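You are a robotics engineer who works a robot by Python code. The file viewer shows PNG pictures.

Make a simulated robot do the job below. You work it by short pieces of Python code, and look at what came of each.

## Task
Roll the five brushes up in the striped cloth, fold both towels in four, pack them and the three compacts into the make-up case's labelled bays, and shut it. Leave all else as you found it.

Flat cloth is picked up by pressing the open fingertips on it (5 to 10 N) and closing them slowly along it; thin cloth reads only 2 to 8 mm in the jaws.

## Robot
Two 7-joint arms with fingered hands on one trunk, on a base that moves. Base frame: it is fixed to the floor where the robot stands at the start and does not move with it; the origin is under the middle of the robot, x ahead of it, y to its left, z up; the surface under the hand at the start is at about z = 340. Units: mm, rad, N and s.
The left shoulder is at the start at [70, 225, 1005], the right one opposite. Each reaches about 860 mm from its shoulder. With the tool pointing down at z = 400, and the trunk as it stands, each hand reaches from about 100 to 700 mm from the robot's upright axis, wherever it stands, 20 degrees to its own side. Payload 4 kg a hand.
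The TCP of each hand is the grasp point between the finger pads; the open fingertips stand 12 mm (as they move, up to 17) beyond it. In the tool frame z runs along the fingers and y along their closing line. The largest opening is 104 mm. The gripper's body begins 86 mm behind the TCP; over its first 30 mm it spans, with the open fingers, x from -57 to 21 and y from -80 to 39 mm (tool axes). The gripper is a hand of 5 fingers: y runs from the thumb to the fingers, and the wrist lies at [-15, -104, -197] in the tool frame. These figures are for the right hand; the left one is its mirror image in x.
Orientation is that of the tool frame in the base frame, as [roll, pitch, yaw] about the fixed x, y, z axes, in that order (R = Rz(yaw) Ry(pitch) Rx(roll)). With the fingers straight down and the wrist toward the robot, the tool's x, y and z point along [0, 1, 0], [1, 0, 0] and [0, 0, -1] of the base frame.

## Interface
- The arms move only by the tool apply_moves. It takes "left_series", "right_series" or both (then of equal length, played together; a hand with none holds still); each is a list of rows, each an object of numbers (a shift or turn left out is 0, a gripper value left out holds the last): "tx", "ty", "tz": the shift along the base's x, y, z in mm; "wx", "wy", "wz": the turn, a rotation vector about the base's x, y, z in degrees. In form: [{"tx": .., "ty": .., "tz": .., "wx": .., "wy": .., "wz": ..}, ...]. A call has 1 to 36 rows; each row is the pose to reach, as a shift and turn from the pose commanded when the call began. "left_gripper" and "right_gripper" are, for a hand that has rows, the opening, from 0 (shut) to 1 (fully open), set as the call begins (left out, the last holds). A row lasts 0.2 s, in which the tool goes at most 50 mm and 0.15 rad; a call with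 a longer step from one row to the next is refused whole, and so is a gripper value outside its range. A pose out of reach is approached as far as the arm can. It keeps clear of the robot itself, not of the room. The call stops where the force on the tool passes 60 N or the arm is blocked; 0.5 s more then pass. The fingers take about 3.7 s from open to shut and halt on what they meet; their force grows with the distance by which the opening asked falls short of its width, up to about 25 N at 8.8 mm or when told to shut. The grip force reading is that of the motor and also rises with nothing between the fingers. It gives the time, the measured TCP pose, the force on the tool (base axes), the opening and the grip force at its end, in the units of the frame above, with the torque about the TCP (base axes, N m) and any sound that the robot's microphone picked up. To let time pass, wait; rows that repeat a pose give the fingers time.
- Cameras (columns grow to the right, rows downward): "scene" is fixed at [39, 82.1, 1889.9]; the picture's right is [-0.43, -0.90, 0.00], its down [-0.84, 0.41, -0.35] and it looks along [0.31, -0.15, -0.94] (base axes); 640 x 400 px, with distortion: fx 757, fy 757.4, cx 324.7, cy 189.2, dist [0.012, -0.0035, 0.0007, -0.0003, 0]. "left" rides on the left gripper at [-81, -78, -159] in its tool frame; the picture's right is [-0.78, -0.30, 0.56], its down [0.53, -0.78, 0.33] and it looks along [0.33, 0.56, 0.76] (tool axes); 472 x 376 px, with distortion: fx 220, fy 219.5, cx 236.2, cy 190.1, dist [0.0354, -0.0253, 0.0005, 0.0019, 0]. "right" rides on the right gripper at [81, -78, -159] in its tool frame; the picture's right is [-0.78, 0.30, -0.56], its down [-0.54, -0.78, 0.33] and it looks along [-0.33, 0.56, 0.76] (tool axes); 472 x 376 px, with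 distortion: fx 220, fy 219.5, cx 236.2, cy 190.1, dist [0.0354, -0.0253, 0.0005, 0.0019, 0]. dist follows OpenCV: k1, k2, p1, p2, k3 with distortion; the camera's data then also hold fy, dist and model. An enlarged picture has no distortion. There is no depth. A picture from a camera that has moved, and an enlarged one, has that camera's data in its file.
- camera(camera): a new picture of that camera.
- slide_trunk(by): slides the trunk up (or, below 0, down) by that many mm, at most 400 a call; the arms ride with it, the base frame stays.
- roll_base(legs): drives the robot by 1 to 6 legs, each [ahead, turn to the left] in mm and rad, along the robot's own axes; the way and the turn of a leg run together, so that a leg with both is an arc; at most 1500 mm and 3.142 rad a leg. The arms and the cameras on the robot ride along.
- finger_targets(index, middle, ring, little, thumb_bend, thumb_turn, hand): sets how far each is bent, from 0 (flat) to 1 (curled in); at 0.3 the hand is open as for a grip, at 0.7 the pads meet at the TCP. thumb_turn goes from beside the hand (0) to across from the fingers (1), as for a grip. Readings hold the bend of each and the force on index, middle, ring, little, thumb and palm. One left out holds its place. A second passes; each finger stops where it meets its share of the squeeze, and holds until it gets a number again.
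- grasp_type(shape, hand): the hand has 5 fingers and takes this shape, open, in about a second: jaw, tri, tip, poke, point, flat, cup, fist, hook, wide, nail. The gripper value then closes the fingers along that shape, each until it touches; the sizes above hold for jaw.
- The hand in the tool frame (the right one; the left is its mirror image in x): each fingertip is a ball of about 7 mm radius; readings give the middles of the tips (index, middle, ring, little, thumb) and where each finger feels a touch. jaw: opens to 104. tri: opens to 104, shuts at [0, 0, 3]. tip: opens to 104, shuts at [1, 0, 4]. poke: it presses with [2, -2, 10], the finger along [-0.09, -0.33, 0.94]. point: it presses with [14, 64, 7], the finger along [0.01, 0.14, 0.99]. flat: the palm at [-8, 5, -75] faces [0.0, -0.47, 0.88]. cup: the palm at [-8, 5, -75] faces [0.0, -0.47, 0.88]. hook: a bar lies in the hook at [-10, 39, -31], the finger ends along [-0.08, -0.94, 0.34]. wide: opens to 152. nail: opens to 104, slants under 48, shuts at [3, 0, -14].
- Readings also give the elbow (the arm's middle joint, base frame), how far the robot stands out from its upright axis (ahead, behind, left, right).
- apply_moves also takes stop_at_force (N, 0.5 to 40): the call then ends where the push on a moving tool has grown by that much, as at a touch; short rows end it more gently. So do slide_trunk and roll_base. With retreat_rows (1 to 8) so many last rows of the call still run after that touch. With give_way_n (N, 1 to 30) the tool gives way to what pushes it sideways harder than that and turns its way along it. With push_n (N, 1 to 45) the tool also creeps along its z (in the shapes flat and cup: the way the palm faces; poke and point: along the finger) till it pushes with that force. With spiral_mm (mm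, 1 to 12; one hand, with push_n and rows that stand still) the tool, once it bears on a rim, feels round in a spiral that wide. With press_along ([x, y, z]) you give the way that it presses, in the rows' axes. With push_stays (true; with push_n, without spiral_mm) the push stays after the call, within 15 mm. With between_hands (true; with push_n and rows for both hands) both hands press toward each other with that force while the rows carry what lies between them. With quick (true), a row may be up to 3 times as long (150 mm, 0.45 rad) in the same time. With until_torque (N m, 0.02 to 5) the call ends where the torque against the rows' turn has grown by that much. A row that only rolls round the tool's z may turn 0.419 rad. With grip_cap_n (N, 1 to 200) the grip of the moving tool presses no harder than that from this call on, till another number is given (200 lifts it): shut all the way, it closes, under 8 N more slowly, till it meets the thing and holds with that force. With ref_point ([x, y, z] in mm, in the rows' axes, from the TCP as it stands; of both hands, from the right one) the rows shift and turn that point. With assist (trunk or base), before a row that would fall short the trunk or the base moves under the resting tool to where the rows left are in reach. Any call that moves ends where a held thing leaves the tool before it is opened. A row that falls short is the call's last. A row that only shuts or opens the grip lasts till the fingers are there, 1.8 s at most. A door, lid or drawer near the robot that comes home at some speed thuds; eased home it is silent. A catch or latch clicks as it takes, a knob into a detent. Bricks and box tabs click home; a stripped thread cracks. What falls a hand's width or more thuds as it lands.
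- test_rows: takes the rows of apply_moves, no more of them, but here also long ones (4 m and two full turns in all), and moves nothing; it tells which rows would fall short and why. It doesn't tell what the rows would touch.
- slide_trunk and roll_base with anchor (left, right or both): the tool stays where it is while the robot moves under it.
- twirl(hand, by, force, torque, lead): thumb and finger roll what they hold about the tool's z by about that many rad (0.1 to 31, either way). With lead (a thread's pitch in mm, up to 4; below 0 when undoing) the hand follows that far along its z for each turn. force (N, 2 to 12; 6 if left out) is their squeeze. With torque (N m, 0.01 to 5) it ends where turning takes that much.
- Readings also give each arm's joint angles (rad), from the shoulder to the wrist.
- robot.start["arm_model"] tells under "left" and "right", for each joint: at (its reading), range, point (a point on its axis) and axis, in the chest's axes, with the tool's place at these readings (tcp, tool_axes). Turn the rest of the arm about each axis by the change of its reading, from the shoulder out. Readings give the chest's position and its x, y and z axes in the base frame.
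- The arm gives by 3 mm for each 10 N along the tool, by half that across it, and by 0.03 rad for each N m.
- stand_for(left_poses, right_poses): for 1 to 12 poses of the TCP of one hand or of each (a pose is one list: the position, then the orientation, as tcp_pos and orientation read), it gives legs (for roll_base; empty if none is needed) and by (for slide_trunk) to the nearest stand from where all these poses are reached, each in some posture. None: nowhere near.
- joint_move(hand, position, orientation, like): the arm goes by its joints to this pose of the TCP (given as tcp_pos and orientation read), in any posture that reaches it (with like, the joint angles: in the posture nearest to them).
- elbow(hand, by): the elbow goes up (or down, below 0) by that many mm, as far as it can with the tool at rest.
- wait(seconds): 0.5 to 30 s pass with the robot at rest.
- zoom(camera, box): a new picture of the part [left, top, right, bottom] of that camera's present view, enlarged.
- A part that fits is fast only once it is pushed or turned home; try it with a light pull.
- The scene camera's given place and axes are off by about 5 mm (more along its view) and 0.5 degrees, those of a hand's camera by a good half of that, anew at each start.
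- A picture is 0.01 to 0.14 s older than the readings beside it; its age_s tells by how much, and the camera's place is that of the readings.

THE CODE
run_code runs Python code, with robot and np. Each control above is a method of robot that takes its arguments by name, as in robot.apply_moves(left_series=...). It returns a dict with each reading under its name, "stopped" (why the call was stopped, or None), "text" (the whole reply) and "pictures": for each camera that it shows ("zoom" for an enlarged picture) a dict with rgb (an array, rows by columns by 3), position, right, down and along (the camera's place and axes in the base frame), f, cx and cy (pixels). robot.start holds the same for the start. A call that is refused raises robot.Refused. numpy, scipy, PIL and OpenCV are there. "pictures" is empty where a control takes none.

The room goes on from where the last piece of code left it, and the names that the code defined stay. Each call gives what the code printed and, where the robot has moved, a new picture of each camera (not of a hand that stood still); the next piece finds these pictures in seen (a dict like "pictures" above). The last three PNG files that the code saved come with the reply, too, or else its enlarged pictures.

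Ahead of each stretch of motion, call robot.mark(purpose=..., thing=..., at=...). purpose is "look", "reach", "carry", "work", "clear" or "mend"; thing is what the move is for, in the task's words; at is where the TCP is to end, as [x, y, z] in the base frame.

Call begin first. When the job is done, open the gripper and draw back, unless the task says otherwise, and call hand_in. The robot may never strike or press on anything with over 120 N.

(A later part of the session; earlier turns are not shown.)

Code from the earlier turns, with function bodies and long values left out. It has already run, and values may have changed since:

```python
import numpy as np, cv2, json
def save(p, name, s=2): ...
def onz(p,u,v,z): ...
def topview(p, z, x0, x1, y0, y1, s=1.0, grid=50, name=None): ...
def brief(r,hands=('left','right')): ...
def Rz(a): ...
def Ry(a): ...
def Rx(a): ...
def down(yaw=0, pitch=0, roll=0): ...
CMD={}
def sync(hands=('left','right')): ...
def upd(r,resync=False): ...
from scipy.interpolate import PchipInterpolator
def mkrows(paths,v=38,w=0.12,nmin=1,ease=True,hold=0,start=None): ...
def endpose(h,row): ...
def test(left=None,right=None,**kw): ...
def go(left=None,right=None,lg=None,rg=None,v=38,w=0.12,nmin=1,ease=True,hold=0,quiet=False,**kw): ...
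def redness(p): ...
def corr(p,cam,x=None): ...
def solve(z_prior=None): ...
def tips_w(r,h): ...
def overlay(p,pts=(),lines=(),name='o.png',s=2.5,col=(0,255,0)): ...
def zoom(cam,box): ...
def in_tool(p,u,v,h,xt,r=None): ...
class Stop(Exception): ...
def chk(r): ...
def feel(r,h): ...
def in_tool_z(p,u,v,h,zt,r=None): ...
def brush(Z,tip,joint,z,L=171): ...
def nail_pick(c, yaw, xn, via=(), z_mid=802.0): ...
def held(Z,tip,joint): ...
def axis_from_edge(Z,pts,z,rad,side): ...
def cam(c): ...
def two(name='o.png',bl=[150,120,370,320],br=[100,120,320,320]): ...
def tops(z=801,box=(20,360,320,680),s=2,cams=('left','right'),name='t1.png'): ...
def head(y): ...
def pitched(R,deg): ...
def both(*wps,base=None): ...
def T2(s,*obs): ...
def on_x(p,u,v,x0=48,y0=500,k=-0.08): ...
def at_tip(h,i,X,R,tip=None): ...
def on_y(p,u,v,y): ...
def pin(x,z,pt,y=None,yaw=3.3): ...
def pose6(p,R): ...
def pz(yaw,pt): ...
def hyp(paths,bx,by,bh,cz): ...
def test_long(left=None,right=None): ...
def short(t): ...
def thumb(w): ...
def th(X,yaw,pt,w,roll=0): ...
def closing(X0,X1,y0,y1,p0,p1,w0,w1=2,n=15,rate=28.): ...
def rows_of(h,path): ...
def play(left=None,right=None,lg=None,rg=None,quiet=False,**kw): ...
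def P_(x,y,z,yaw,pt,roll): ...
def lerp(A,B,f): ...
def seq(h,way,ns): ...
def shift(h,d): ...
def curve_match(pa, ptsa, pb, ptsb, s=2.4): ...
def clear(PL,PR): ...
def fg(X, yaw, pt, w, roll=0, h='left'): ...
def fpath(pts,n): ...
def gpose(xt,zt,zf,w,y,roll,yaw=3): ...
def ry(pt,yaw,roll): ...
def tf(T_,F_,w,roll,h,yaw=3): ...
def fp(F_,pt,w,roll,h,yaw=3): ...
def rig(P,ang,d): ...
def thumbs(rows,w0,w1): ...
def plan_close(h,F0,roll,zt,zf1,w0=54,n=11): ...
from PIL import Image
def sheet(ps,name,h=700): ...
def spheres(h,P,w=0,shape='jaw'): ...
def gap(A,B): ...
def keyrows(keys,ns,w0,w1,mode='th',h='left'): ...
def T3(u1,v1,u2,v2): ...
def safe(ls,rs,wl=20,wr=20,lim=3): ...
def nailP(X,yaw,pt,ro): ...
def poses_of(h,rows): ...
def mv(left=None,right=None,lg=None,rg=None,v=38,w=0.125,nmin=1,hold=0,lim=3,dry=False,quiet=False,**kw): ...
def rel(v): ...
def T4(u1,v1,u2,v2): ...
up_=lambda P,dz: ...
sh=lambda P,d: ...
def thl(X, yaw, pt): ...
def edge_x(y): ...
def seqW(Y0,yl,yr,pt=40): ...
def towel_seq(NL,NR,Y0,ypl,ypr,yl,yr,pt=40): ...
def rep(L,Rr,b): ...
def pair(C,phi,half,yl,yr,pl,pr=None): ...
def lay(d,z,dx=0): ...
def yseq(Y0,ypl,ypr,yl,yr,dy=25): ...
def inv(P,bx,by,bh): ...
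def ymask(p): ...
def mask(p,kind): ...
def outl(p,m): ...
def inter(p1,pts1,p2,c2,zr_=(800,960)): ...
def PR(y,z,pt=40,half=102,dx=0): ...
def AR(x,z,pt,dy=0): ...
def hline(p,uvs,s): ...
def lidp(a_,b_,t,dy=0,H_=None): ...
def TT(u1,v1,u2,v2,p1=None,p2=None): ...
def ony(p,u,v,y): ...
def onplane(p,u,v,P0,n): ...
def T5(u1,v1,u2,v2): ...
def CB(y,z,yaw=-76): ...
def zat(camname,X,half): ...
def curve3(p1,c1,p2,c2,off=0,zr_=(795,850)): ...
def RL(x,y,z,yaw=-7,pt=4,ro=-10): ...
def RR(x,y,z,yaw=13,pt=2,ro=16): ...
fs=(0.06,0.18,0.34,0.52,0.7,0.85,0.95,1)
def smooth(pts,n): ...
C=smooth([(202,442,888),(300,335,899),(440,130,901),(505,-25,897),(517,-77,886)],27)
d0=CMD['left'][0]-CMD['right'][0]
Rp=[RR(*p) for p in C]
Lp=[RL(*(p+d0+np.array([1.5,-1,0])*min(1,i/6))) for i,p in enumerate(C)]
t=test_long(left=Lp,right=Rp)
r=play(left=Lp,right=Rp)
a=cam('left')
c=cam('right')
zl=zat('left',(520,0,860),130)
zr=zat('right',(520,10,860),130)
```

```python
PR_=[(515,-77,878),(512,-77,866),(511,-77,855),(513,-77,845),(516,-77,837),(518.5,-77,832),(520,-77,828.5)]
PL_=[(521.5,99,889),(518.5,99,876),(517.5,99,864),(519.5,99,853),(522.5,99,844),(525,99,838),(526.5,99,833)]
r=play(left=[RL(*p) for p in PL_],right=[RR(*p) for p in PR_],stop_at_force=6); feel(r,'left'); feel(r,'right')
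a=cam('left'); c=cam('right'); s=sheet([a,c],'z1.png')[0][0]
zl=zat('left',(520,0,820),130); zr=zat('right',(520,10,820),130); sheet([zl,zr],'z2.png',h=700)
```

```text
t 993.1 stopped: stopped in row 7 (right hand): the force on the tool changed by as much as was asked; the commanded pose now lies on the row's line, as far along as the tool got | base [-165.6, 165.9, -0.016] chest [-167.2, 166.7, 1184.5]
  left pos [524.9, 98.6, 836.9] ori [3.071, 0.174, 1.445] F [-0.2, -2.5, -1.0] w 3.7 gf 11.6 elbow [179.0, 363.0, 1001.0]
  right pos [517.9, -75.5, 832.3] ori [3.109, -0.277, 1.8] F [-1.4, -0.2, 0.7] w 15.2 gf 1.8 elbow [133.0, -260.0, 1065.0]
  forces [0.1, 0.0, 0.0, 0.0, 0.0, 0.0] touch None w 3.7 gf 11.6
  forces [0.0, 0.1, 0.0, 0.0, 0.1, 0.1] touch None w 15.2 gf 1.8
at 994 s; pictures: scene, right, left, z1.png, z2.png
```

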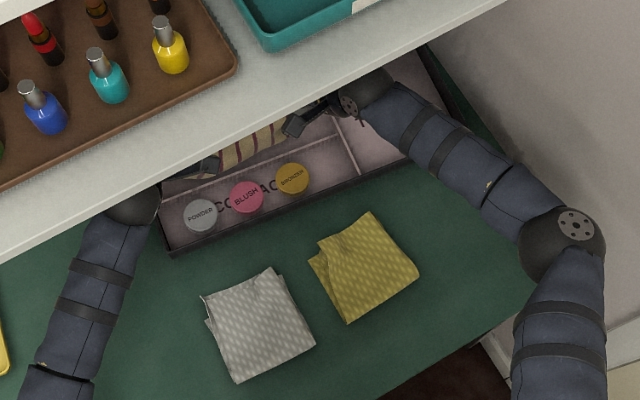

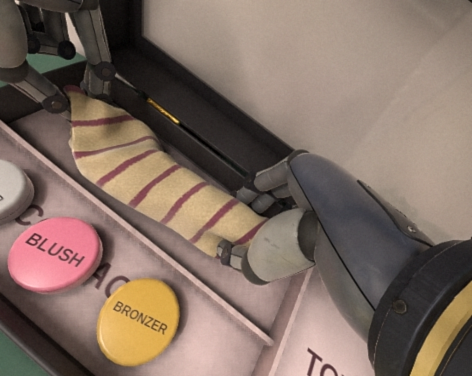

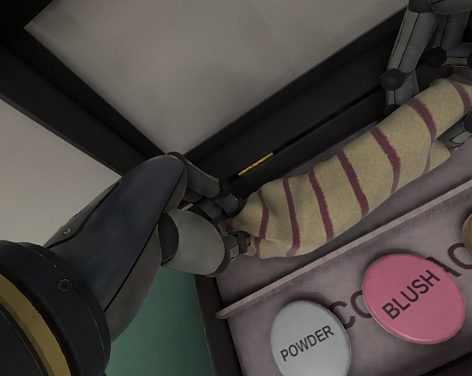

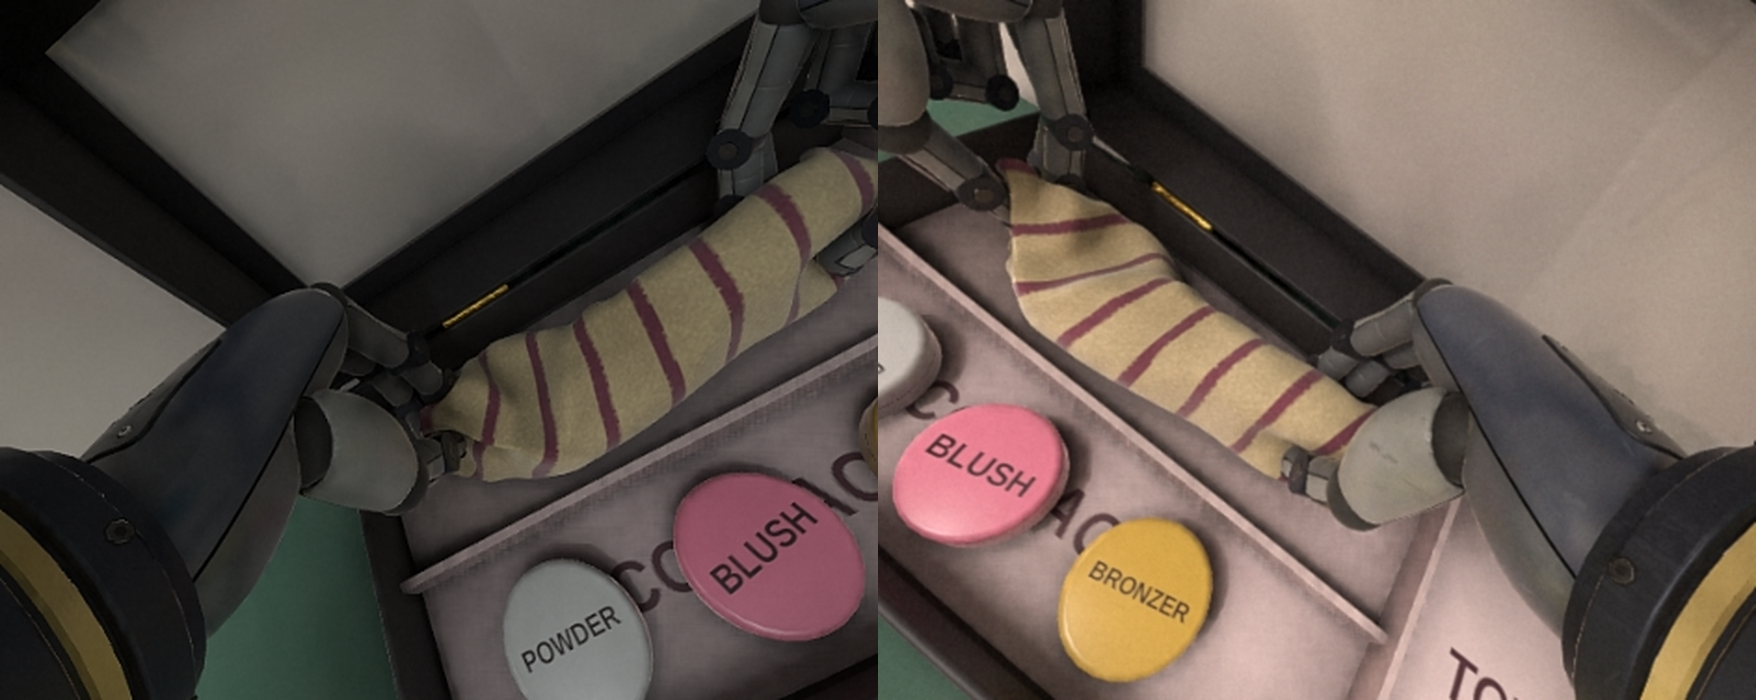

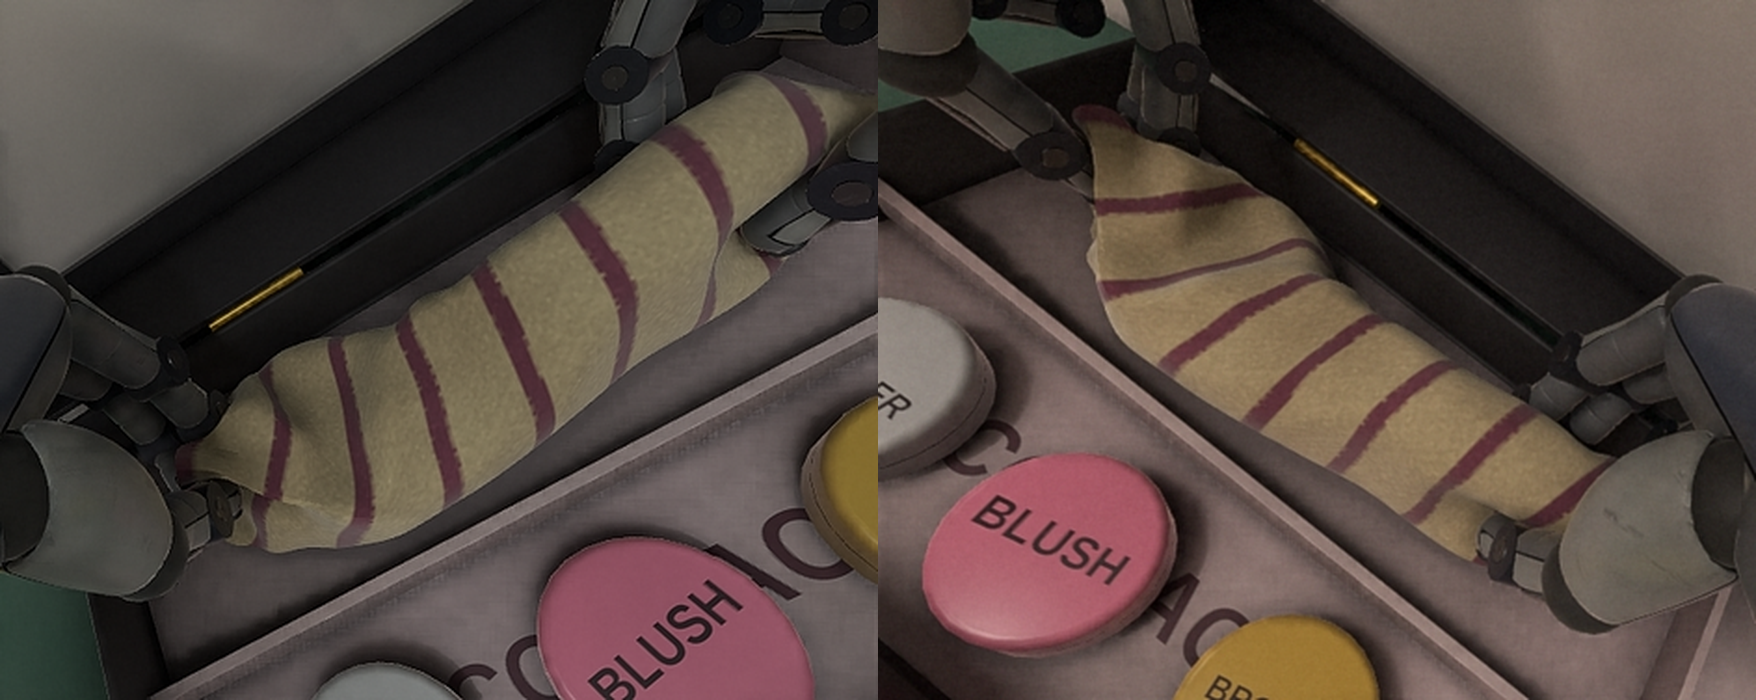

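```python
r=play(left=[RL(525.5,98.6,833),RL(526,98.6,829)],right=[RR(518.5,-75.5,830),RR(519,-75.5,828)],quiet=True); print(r['right_contact_force'],r['left_contact_force'],r['right_grasp_force'])
robot.mark(purpose='clear',thing='brush roll',at=[515,-80,890])
Lp=[RL(526,98.6,z) for z in (828,827,826,826,826,826,826,826)]
Rp=[RR(518.5,-75.5,z) for z in (827,826,824.5,823,822,822,822,822)]
r=play(left=Lp,right=Rp,lg=46/104,rg=56/104); feel(r,'left'); feel(r,'right')
print(tips_w(r,'left').round(1)[[0,1,4]],tips_w(r,'right').round(1)[[0,1,4]])
zl=zat('left',(520,0,820),130); zr=zat('right',(520,10,820),130); sheet([zl,zr],'z2.png',h=700)
```

```text
[-0.8, -0.4, 4.7] [0.5, -2.5, 0.5] 1.7
t 999.2 stopped: None | base [-165.6, 165.9, -0.016] chest [-169.8, 166.7, 1184.9]
  left pos [526.5, 99.2, 826.0] ori [3.069, 0.174, 1.445] F [-0.1, -2.0, -0.3] w 45.3 gf 0.1 elbow [183.0, 366.0, 1008.0]
  right pos [514.0, -76.5, 823.4] ori [3.094, -0.281, 1.799] F [-12.2, -2.1, 4.3] w 54.6 gf 0.0 elbow [130.0, -261.0, 1060.0]
  forces [0.0, 0.3, 0.0, 0.0, 0.0, 0.0] touch None w 45.3 gf 0.1
  forces [0.0, 14.9, 0.1, 0.1, 1.9, 0.0] touch [None, [-10.8, 55.7, -13.0], None, None, [2.8, -43.0, 5.6]] w 54.6 gf 0.0
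[[555.   86.2 825.5]
 [557.6 103.9 822.2]
 [495.7 103.4 821. ]] [[546.4 -59.2 823.9]
 [548.1 -76.9 818.4]
 [479.5 -82.6 818.1]]
at 999 s; pictures: scene, right, left, z2.png
```

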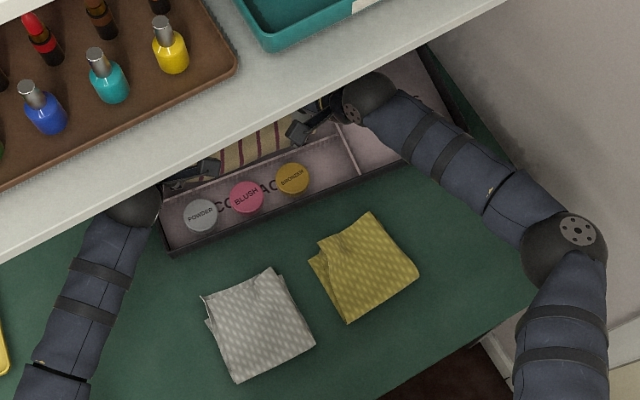

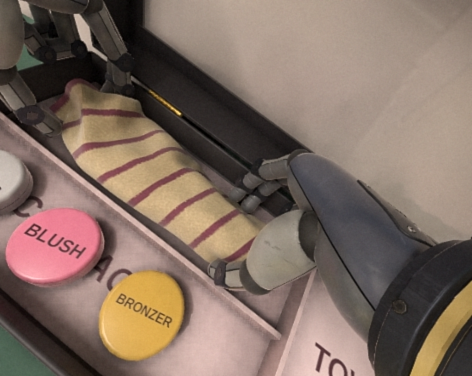

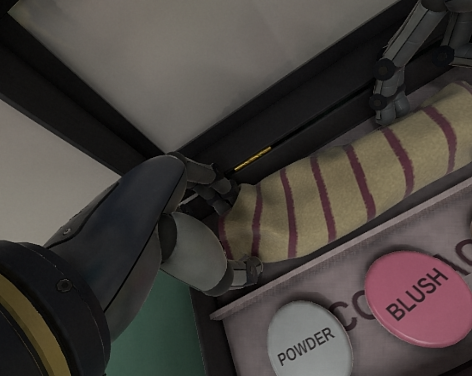

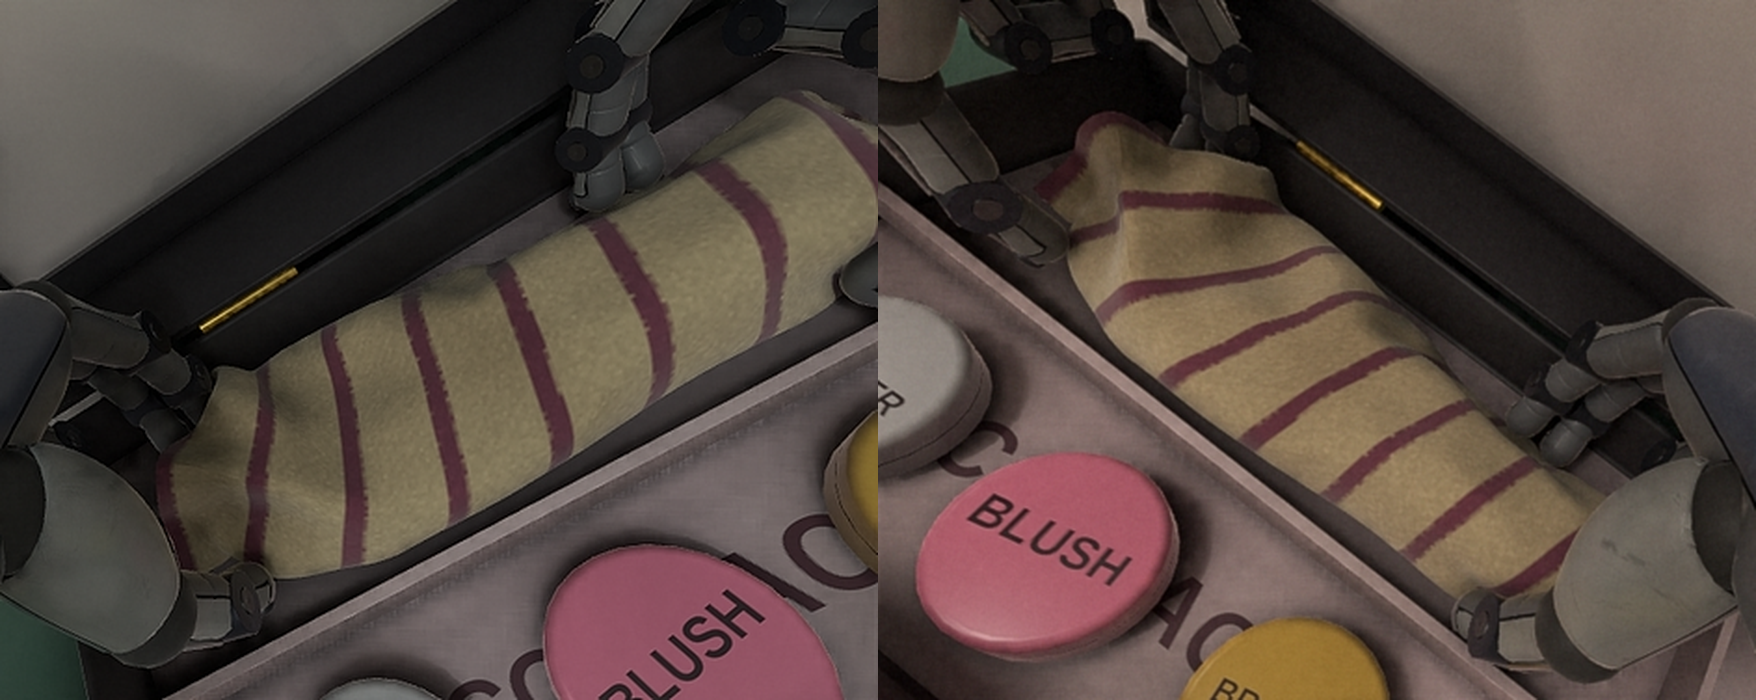

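```python
Rp=[RR(514,-75.5,824),RR(513,-75.5,828),RR(512.5,-75.5,838),RR(511,-76,854),RR(506,-78,872),RR(494,-80,886)]
Lp=[RL(525,98.6,828),RL(524.5,98.6,832),RL(524,99,842),RL(522,99,858),RL(516,101,876),RL(504,104,890)]
r=play(left=Lp,right=Rp,rg=50/104); feel(r,'left'); feel(r,'right')
a=cam('left'); c=cam('right'); s=sheet([a,c],'z1.png')[0][0]
Image.fromarray(np.vstack([topview(p,820,380,590,-170,170,3.5) for p in (a,c)])).save('t1.png')
```

```text
t 1000.7 stopped: stopped in row 5 (right hand): the held thing left the tool; the commanded pose is now the measured one | base [-165.6, 165.9, -0.016] chest [-167.7, 166.7, 1184.9]
  left pos [520.0, 100.6, 867.4] ori [3.071, 0.174, 1.445] F [1.2, -1.6, -0.9] w 45.3 gf 0.1 elbow [188.0, 377.0, 1014.0]
  right pos [507.9, -77.0, 864.5] ori [3.102, -0.282, 1.797] F [-1.3, -0.9, -0.9] w 49.9 gf 0.1 elbow [124.0, -276.0, 1076.0]
  forces [0.0, 0.0, 0.0, 0.1, 0.1, 0.0] touch None w 45.3 gf 0.1
  forces [0.1, 0.0, 0.0, 0.1, 0.1, 0.0] touch None w 49.9 gf 0.1
at 1001 s; pictures: scene, right, left, z1.png, t1.png
```

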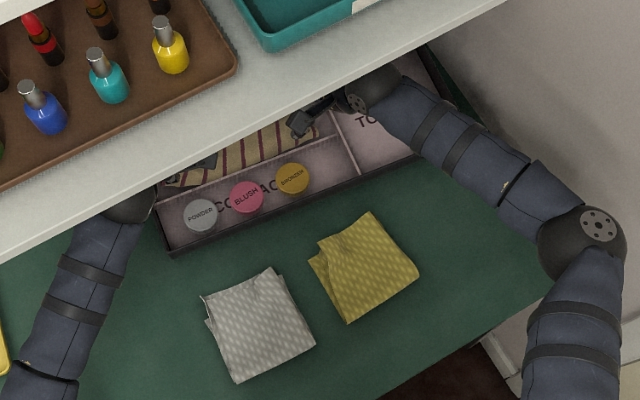

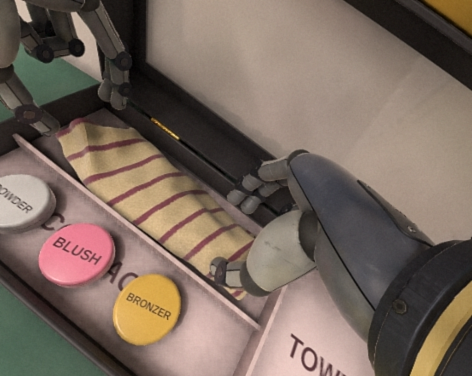

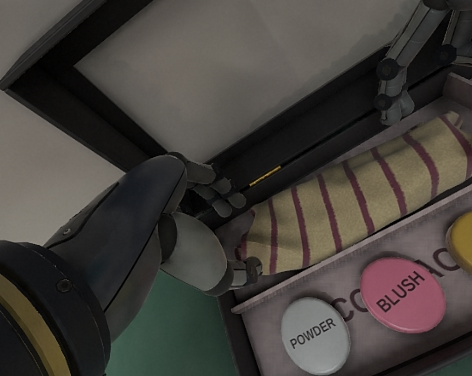

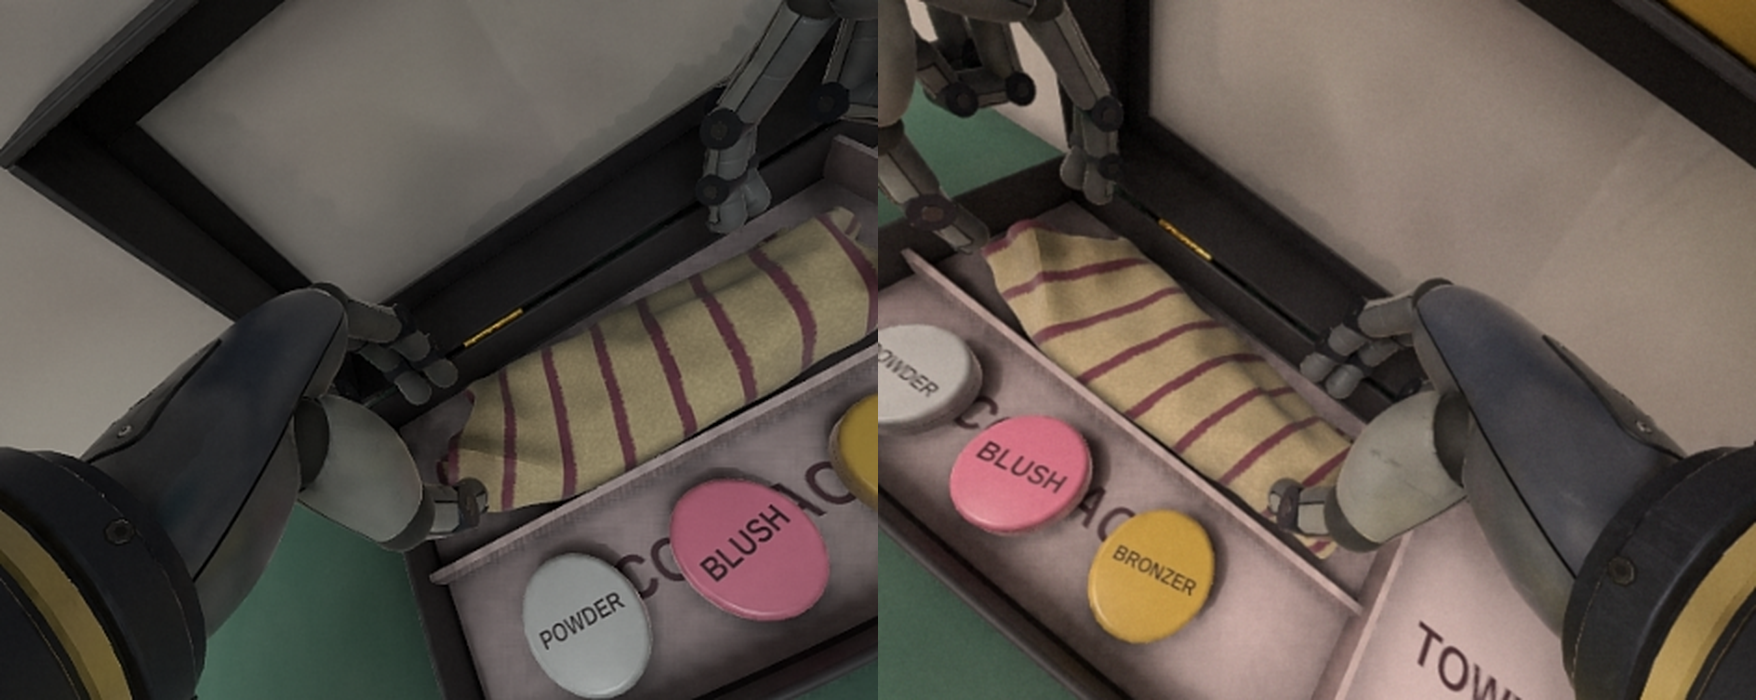

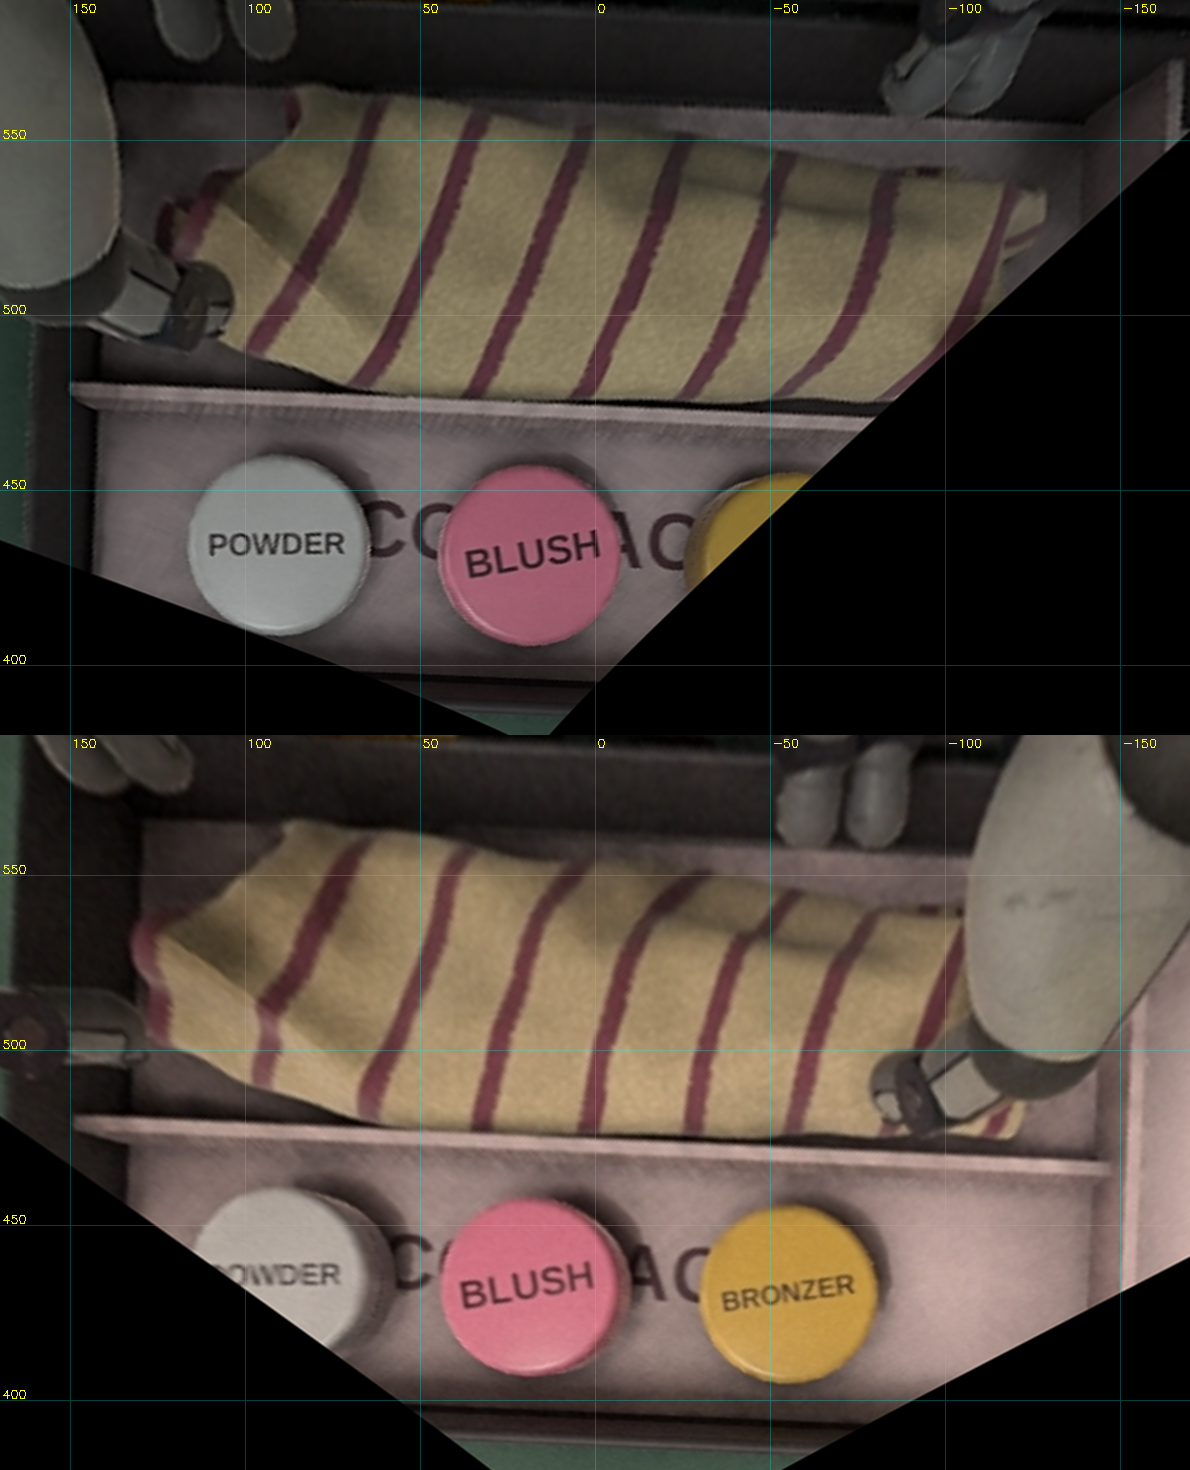

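```python
def gam(p,g=0.6): return {'rgb':(255*(np.asarray(p['rgb'])/255.)**g).astype('uint8')}
zl=zat('left',(520,-90,815),45); zr=zat('right',(525,90,815),50); sheet([gam(zl),gam(zr)],'z1.png',h=700)
print('top heights',[TT(*p,a,c) for p in ((503,372,1095,252),(546,350,1135,260),(596,328,1175,290),(645,303,1215,325),(697,280,1250,355),(757,250,1290,390))])
print('near',[TT(*p,a,c) for p in ((508,505,1005,296),(570,492,1035,340),(632,465,1075,380),(690,432,1130,415),(752,398,1180,450),(808,363,1232,487))])
zl=zat('left',(520,0,815),125); zr=zat('right',(520,10,815),125); sheet([gam(zl),gam(zr)],'z2.png',h=700)
```

```text
top heights [(array([524.4,  59.9, 865. ]), [5.9, 5.9]), (array([523.7,  38.4, 871.5]), [0.9, 0.9]), (array([522.3,  14.8, 869.7]), [0.6, 0.6]), (array([522.5,  -9.5, 864.6]), [0.4, 0.4]), (array([519.6, -32.1, 863.8]), [1.1, 1.1]), (array([516.9, -57.8, 863.1]), [1.1, 1.1])]
near [(array([491.1,  96.8, 817.8]), [0.0, 0.0]), (array([481.2,  65.9, 818.4]), [0.0, 0.0]), (array([476.4,  34.3, 821. ]), [0.7, 0.7]), (array([478.4,   3. , 816.1]), [0.2, 0.2]), (array([478.5, -28.5, 814.9]), [0.5, 0.5]), (array([481.4, -61.7, 805.9]), [0.2, 0.2])]
at 1001 s; pictures: z1.png, z2.png
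```

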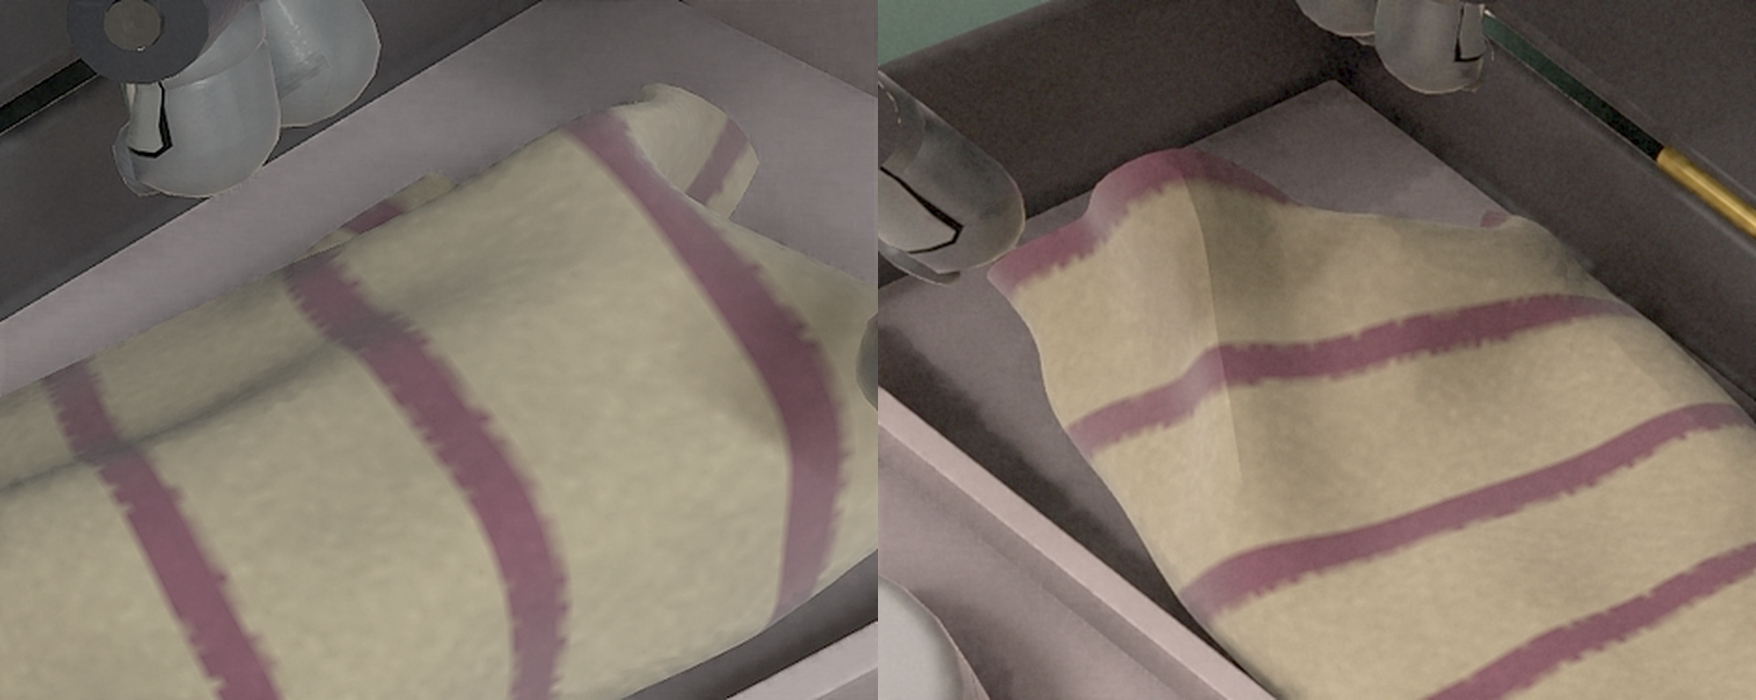

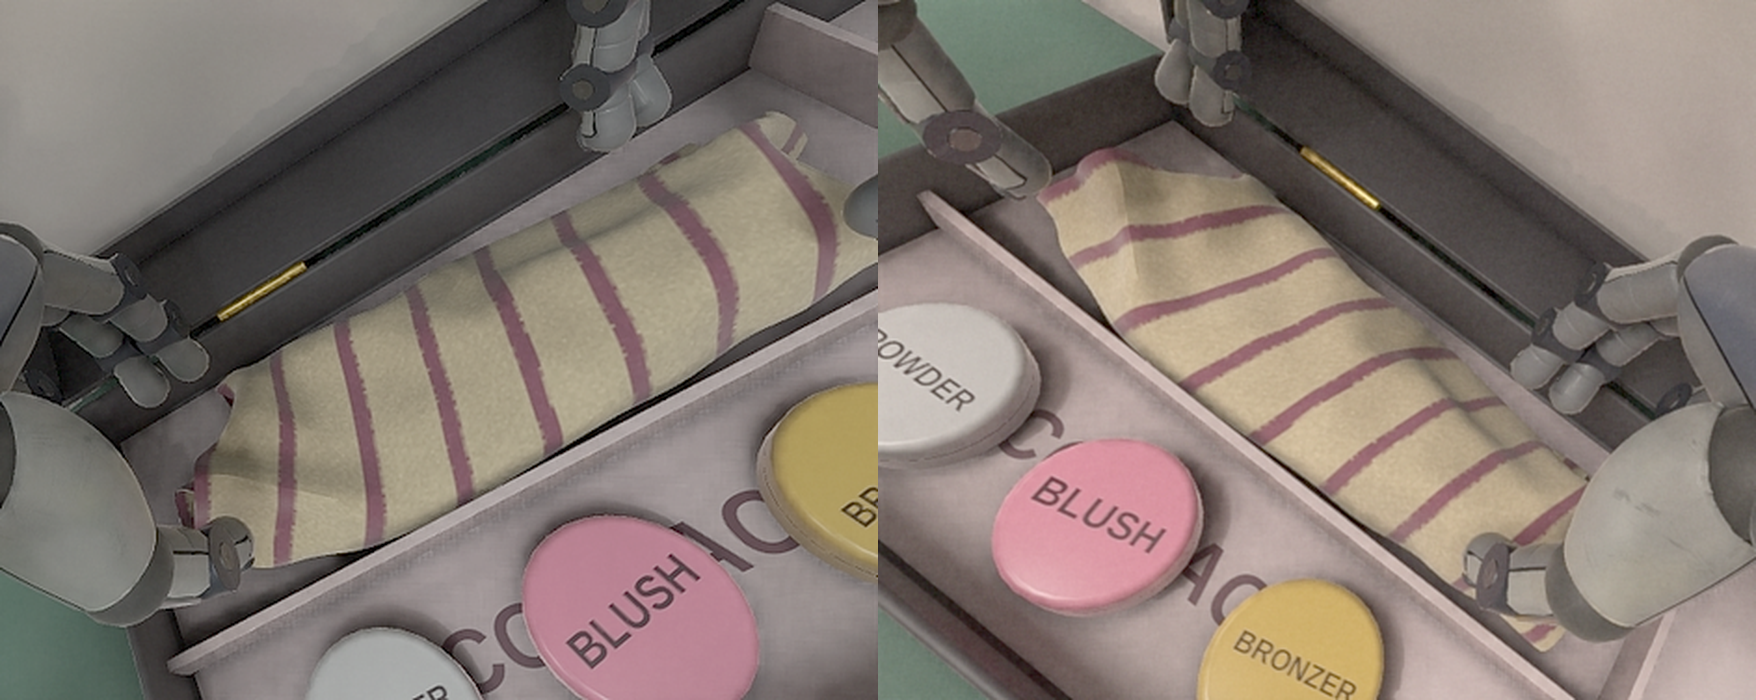

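```python
robot.mark(purpose='clear',thing='brush roll',at=[495,215,900])
L=[P_(512,125,895,-25,10,-6),P_(497,215,897,-68,30,0)]
R_=[P_(480,-80,890,10,6,6),P_(400,-90,885,6,10,-8)]
r=mv(left=L,right=R_,lg=30/104,rg=36/104,v=30)
a=cam('left'); c=cam('right'); s=sheet([a,c],'z1.png')[0][0]
zl=zat('left',(520,110,815),42); save(gam(zl,0.5),'z2.png',2.5)
```

```text
rows 11 gap 75 zmin {'left': 862, 'right': 859} reach True
t 1003.9 stopped: None | base [-165.6, 165.9, -0.016] chest [-167.0, 166.9, 1185.8]
  left pos [496.2, 214.5, 898.2] ori [2.618, 0.002, 0.385] F [0.1, -1.1, -0.8] w 29.7 gf 0.0 elbow [151.0, 510.0, 999.0]
  right pos [400.8, -89.8, 884.5] ori [2.967, 0.136, 1.68] F [0.6, 0.5, 1.6] w 36.3 gf 0.0 elbow [62.0, -330.0, 1089.0]
at 1004 s; pictures: scene, right, left, z1.png, z2.png
```

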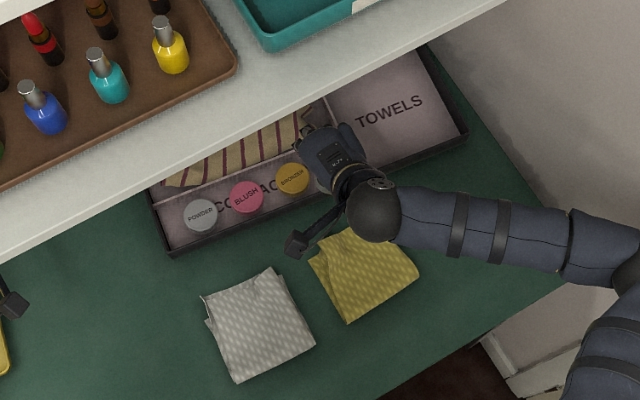

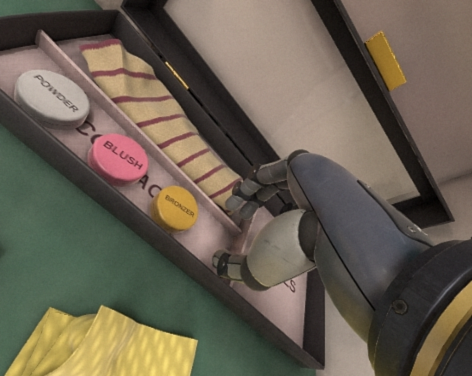

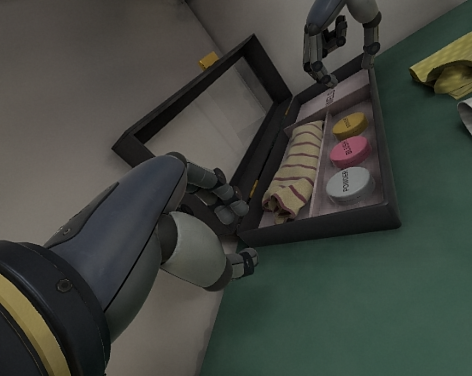

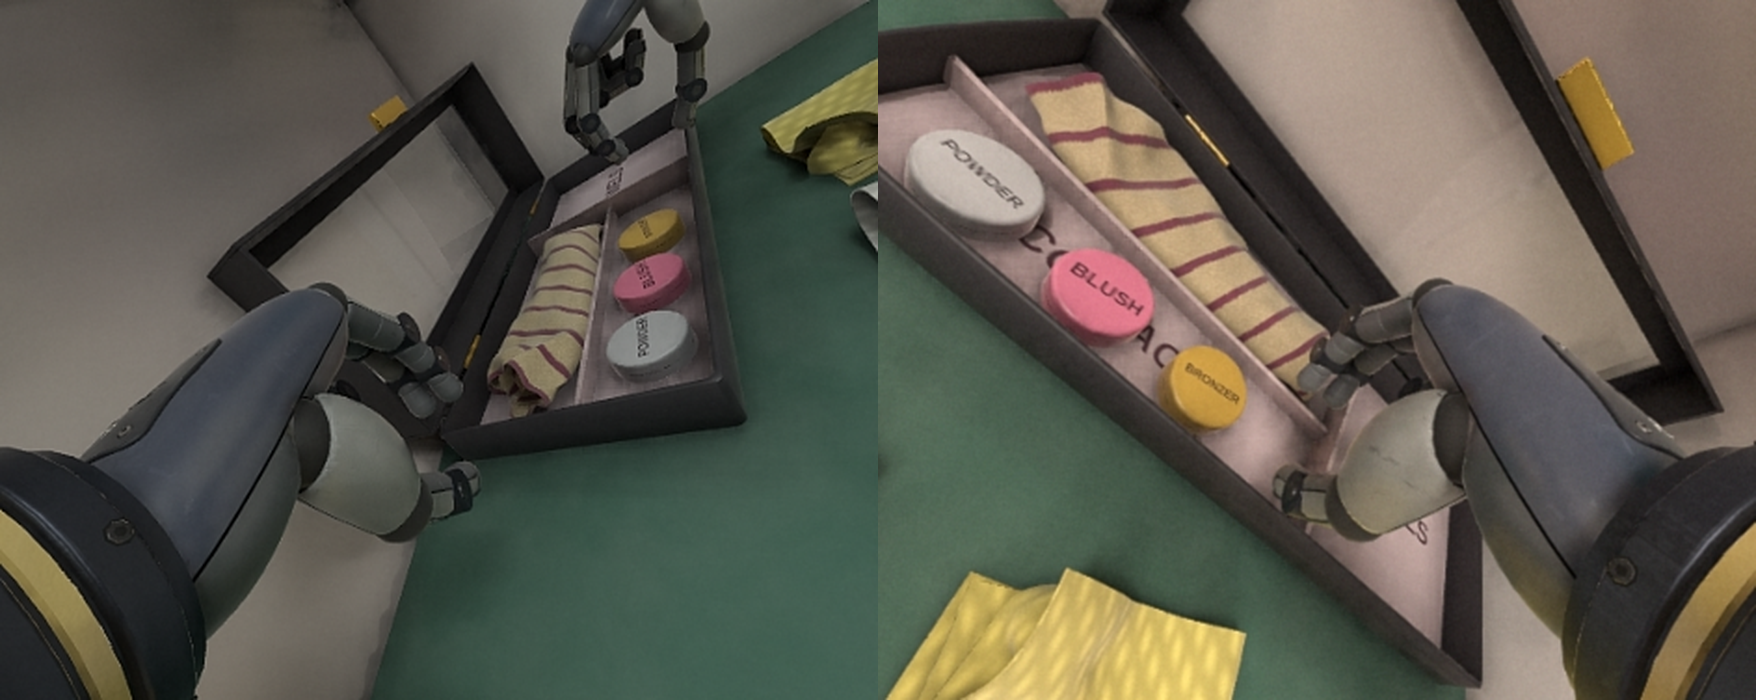

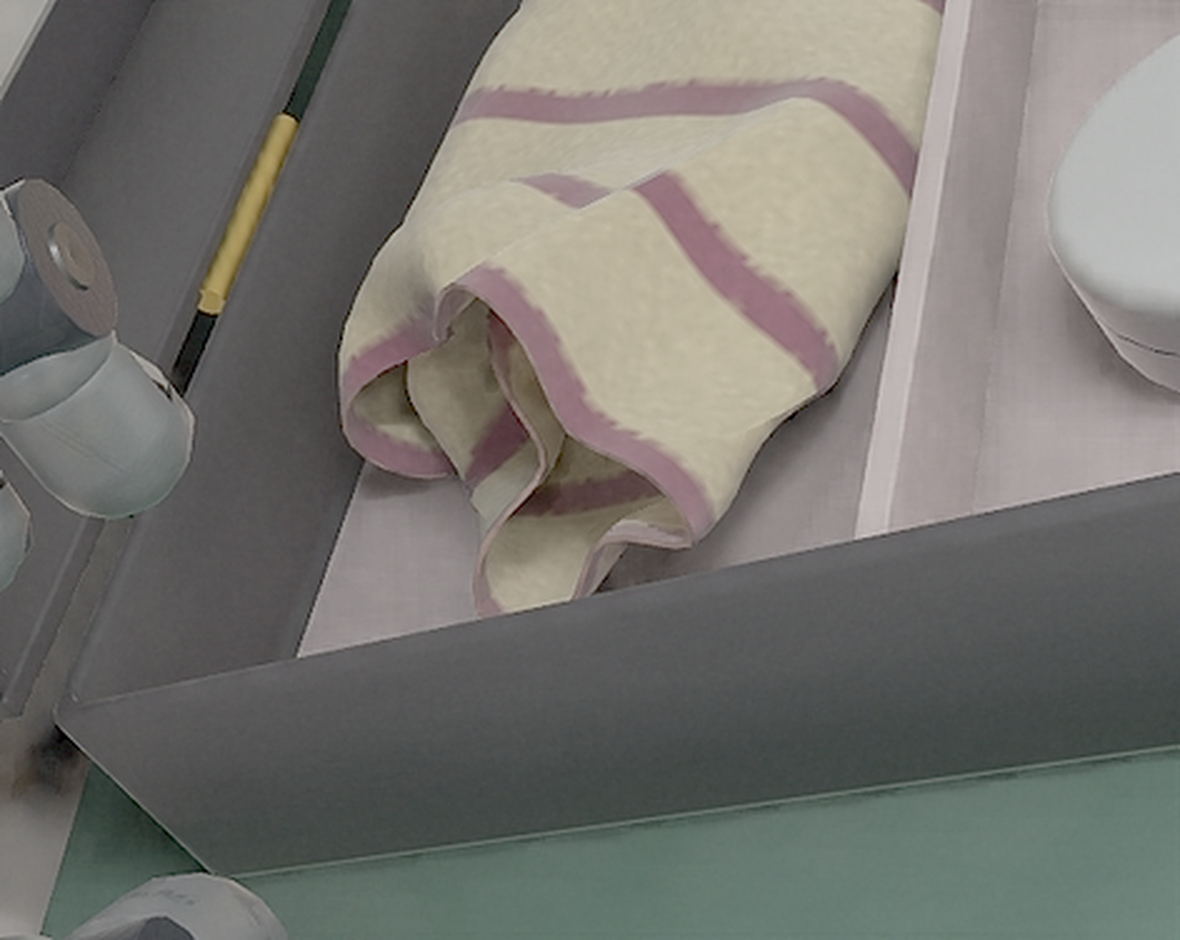

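```python
sc=cam('scene'); print('casing foot',onz(sc,511,394,0),onz(sc,507,380,0),'skirting',onz(sc,483,343,0))
robot.mark(purpose='reach',thing='yellow towel',at=[215,-100,816])
r=robot.roll_base(legs=[[-100,0]]); upd(r,True); brief(r)
r=mv(right=[P_(250,-95,872,6,9,-11),P_(218,-100,856,6,8,-12)],v=25)
a=cam('left'); c=cam('right'); s=sheet([a,c],'z1.png')[0][0]
zr=zat('right',(250,-95,812),110); zs=zoom('scene',[190,190,440,395]); sheet([zr,zs],'z2.png')
topview(zr,812,160,360,-190,10,4,grid=20,name='t1.png');
```

```text
casing foot [  -5.3 -406.1    0. ] [  27.3 -414.     0. ] skirting [ 129.8 -405.4    0. ]
t 1005.2 stopped: None | base [-271.4, 167.9, -0.012] chest [-266.5, 168.1, 1185.7]
  left pos [396.0, 215.5, 895.6] ori [2.62, 0.005, 0.385] F [-1.7, -2.7, 0.3] w 29.7 gf 0.1 elbow [48.0, 511.0, 998.0]
  right pos [299.9, -89.1, 882.9] ori [2.971, 0.136, 1.678] F [-1.6, -0.5, 1.3] w 36.3 gf 0.1 elbow [-41.0, -330.0, 1089.0]
rows 6 gap 261 zmin {'right': 843} reach True
t 1006.7 stopped: None | base [-271.5, 167.9, -0.012] chest [-269.4, 168.0, 1185.8]
  right pos [215.5, -100.5, 857.4] ori [2.997, 0.209, 1.679] F [0.0, -0.3, 1.7] w 36.3 gf 0.0 elbow [-83.0, -350.0, 1089.0]
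at 1007 s; pictures: scene, right, left, z1.png, t1.png
```

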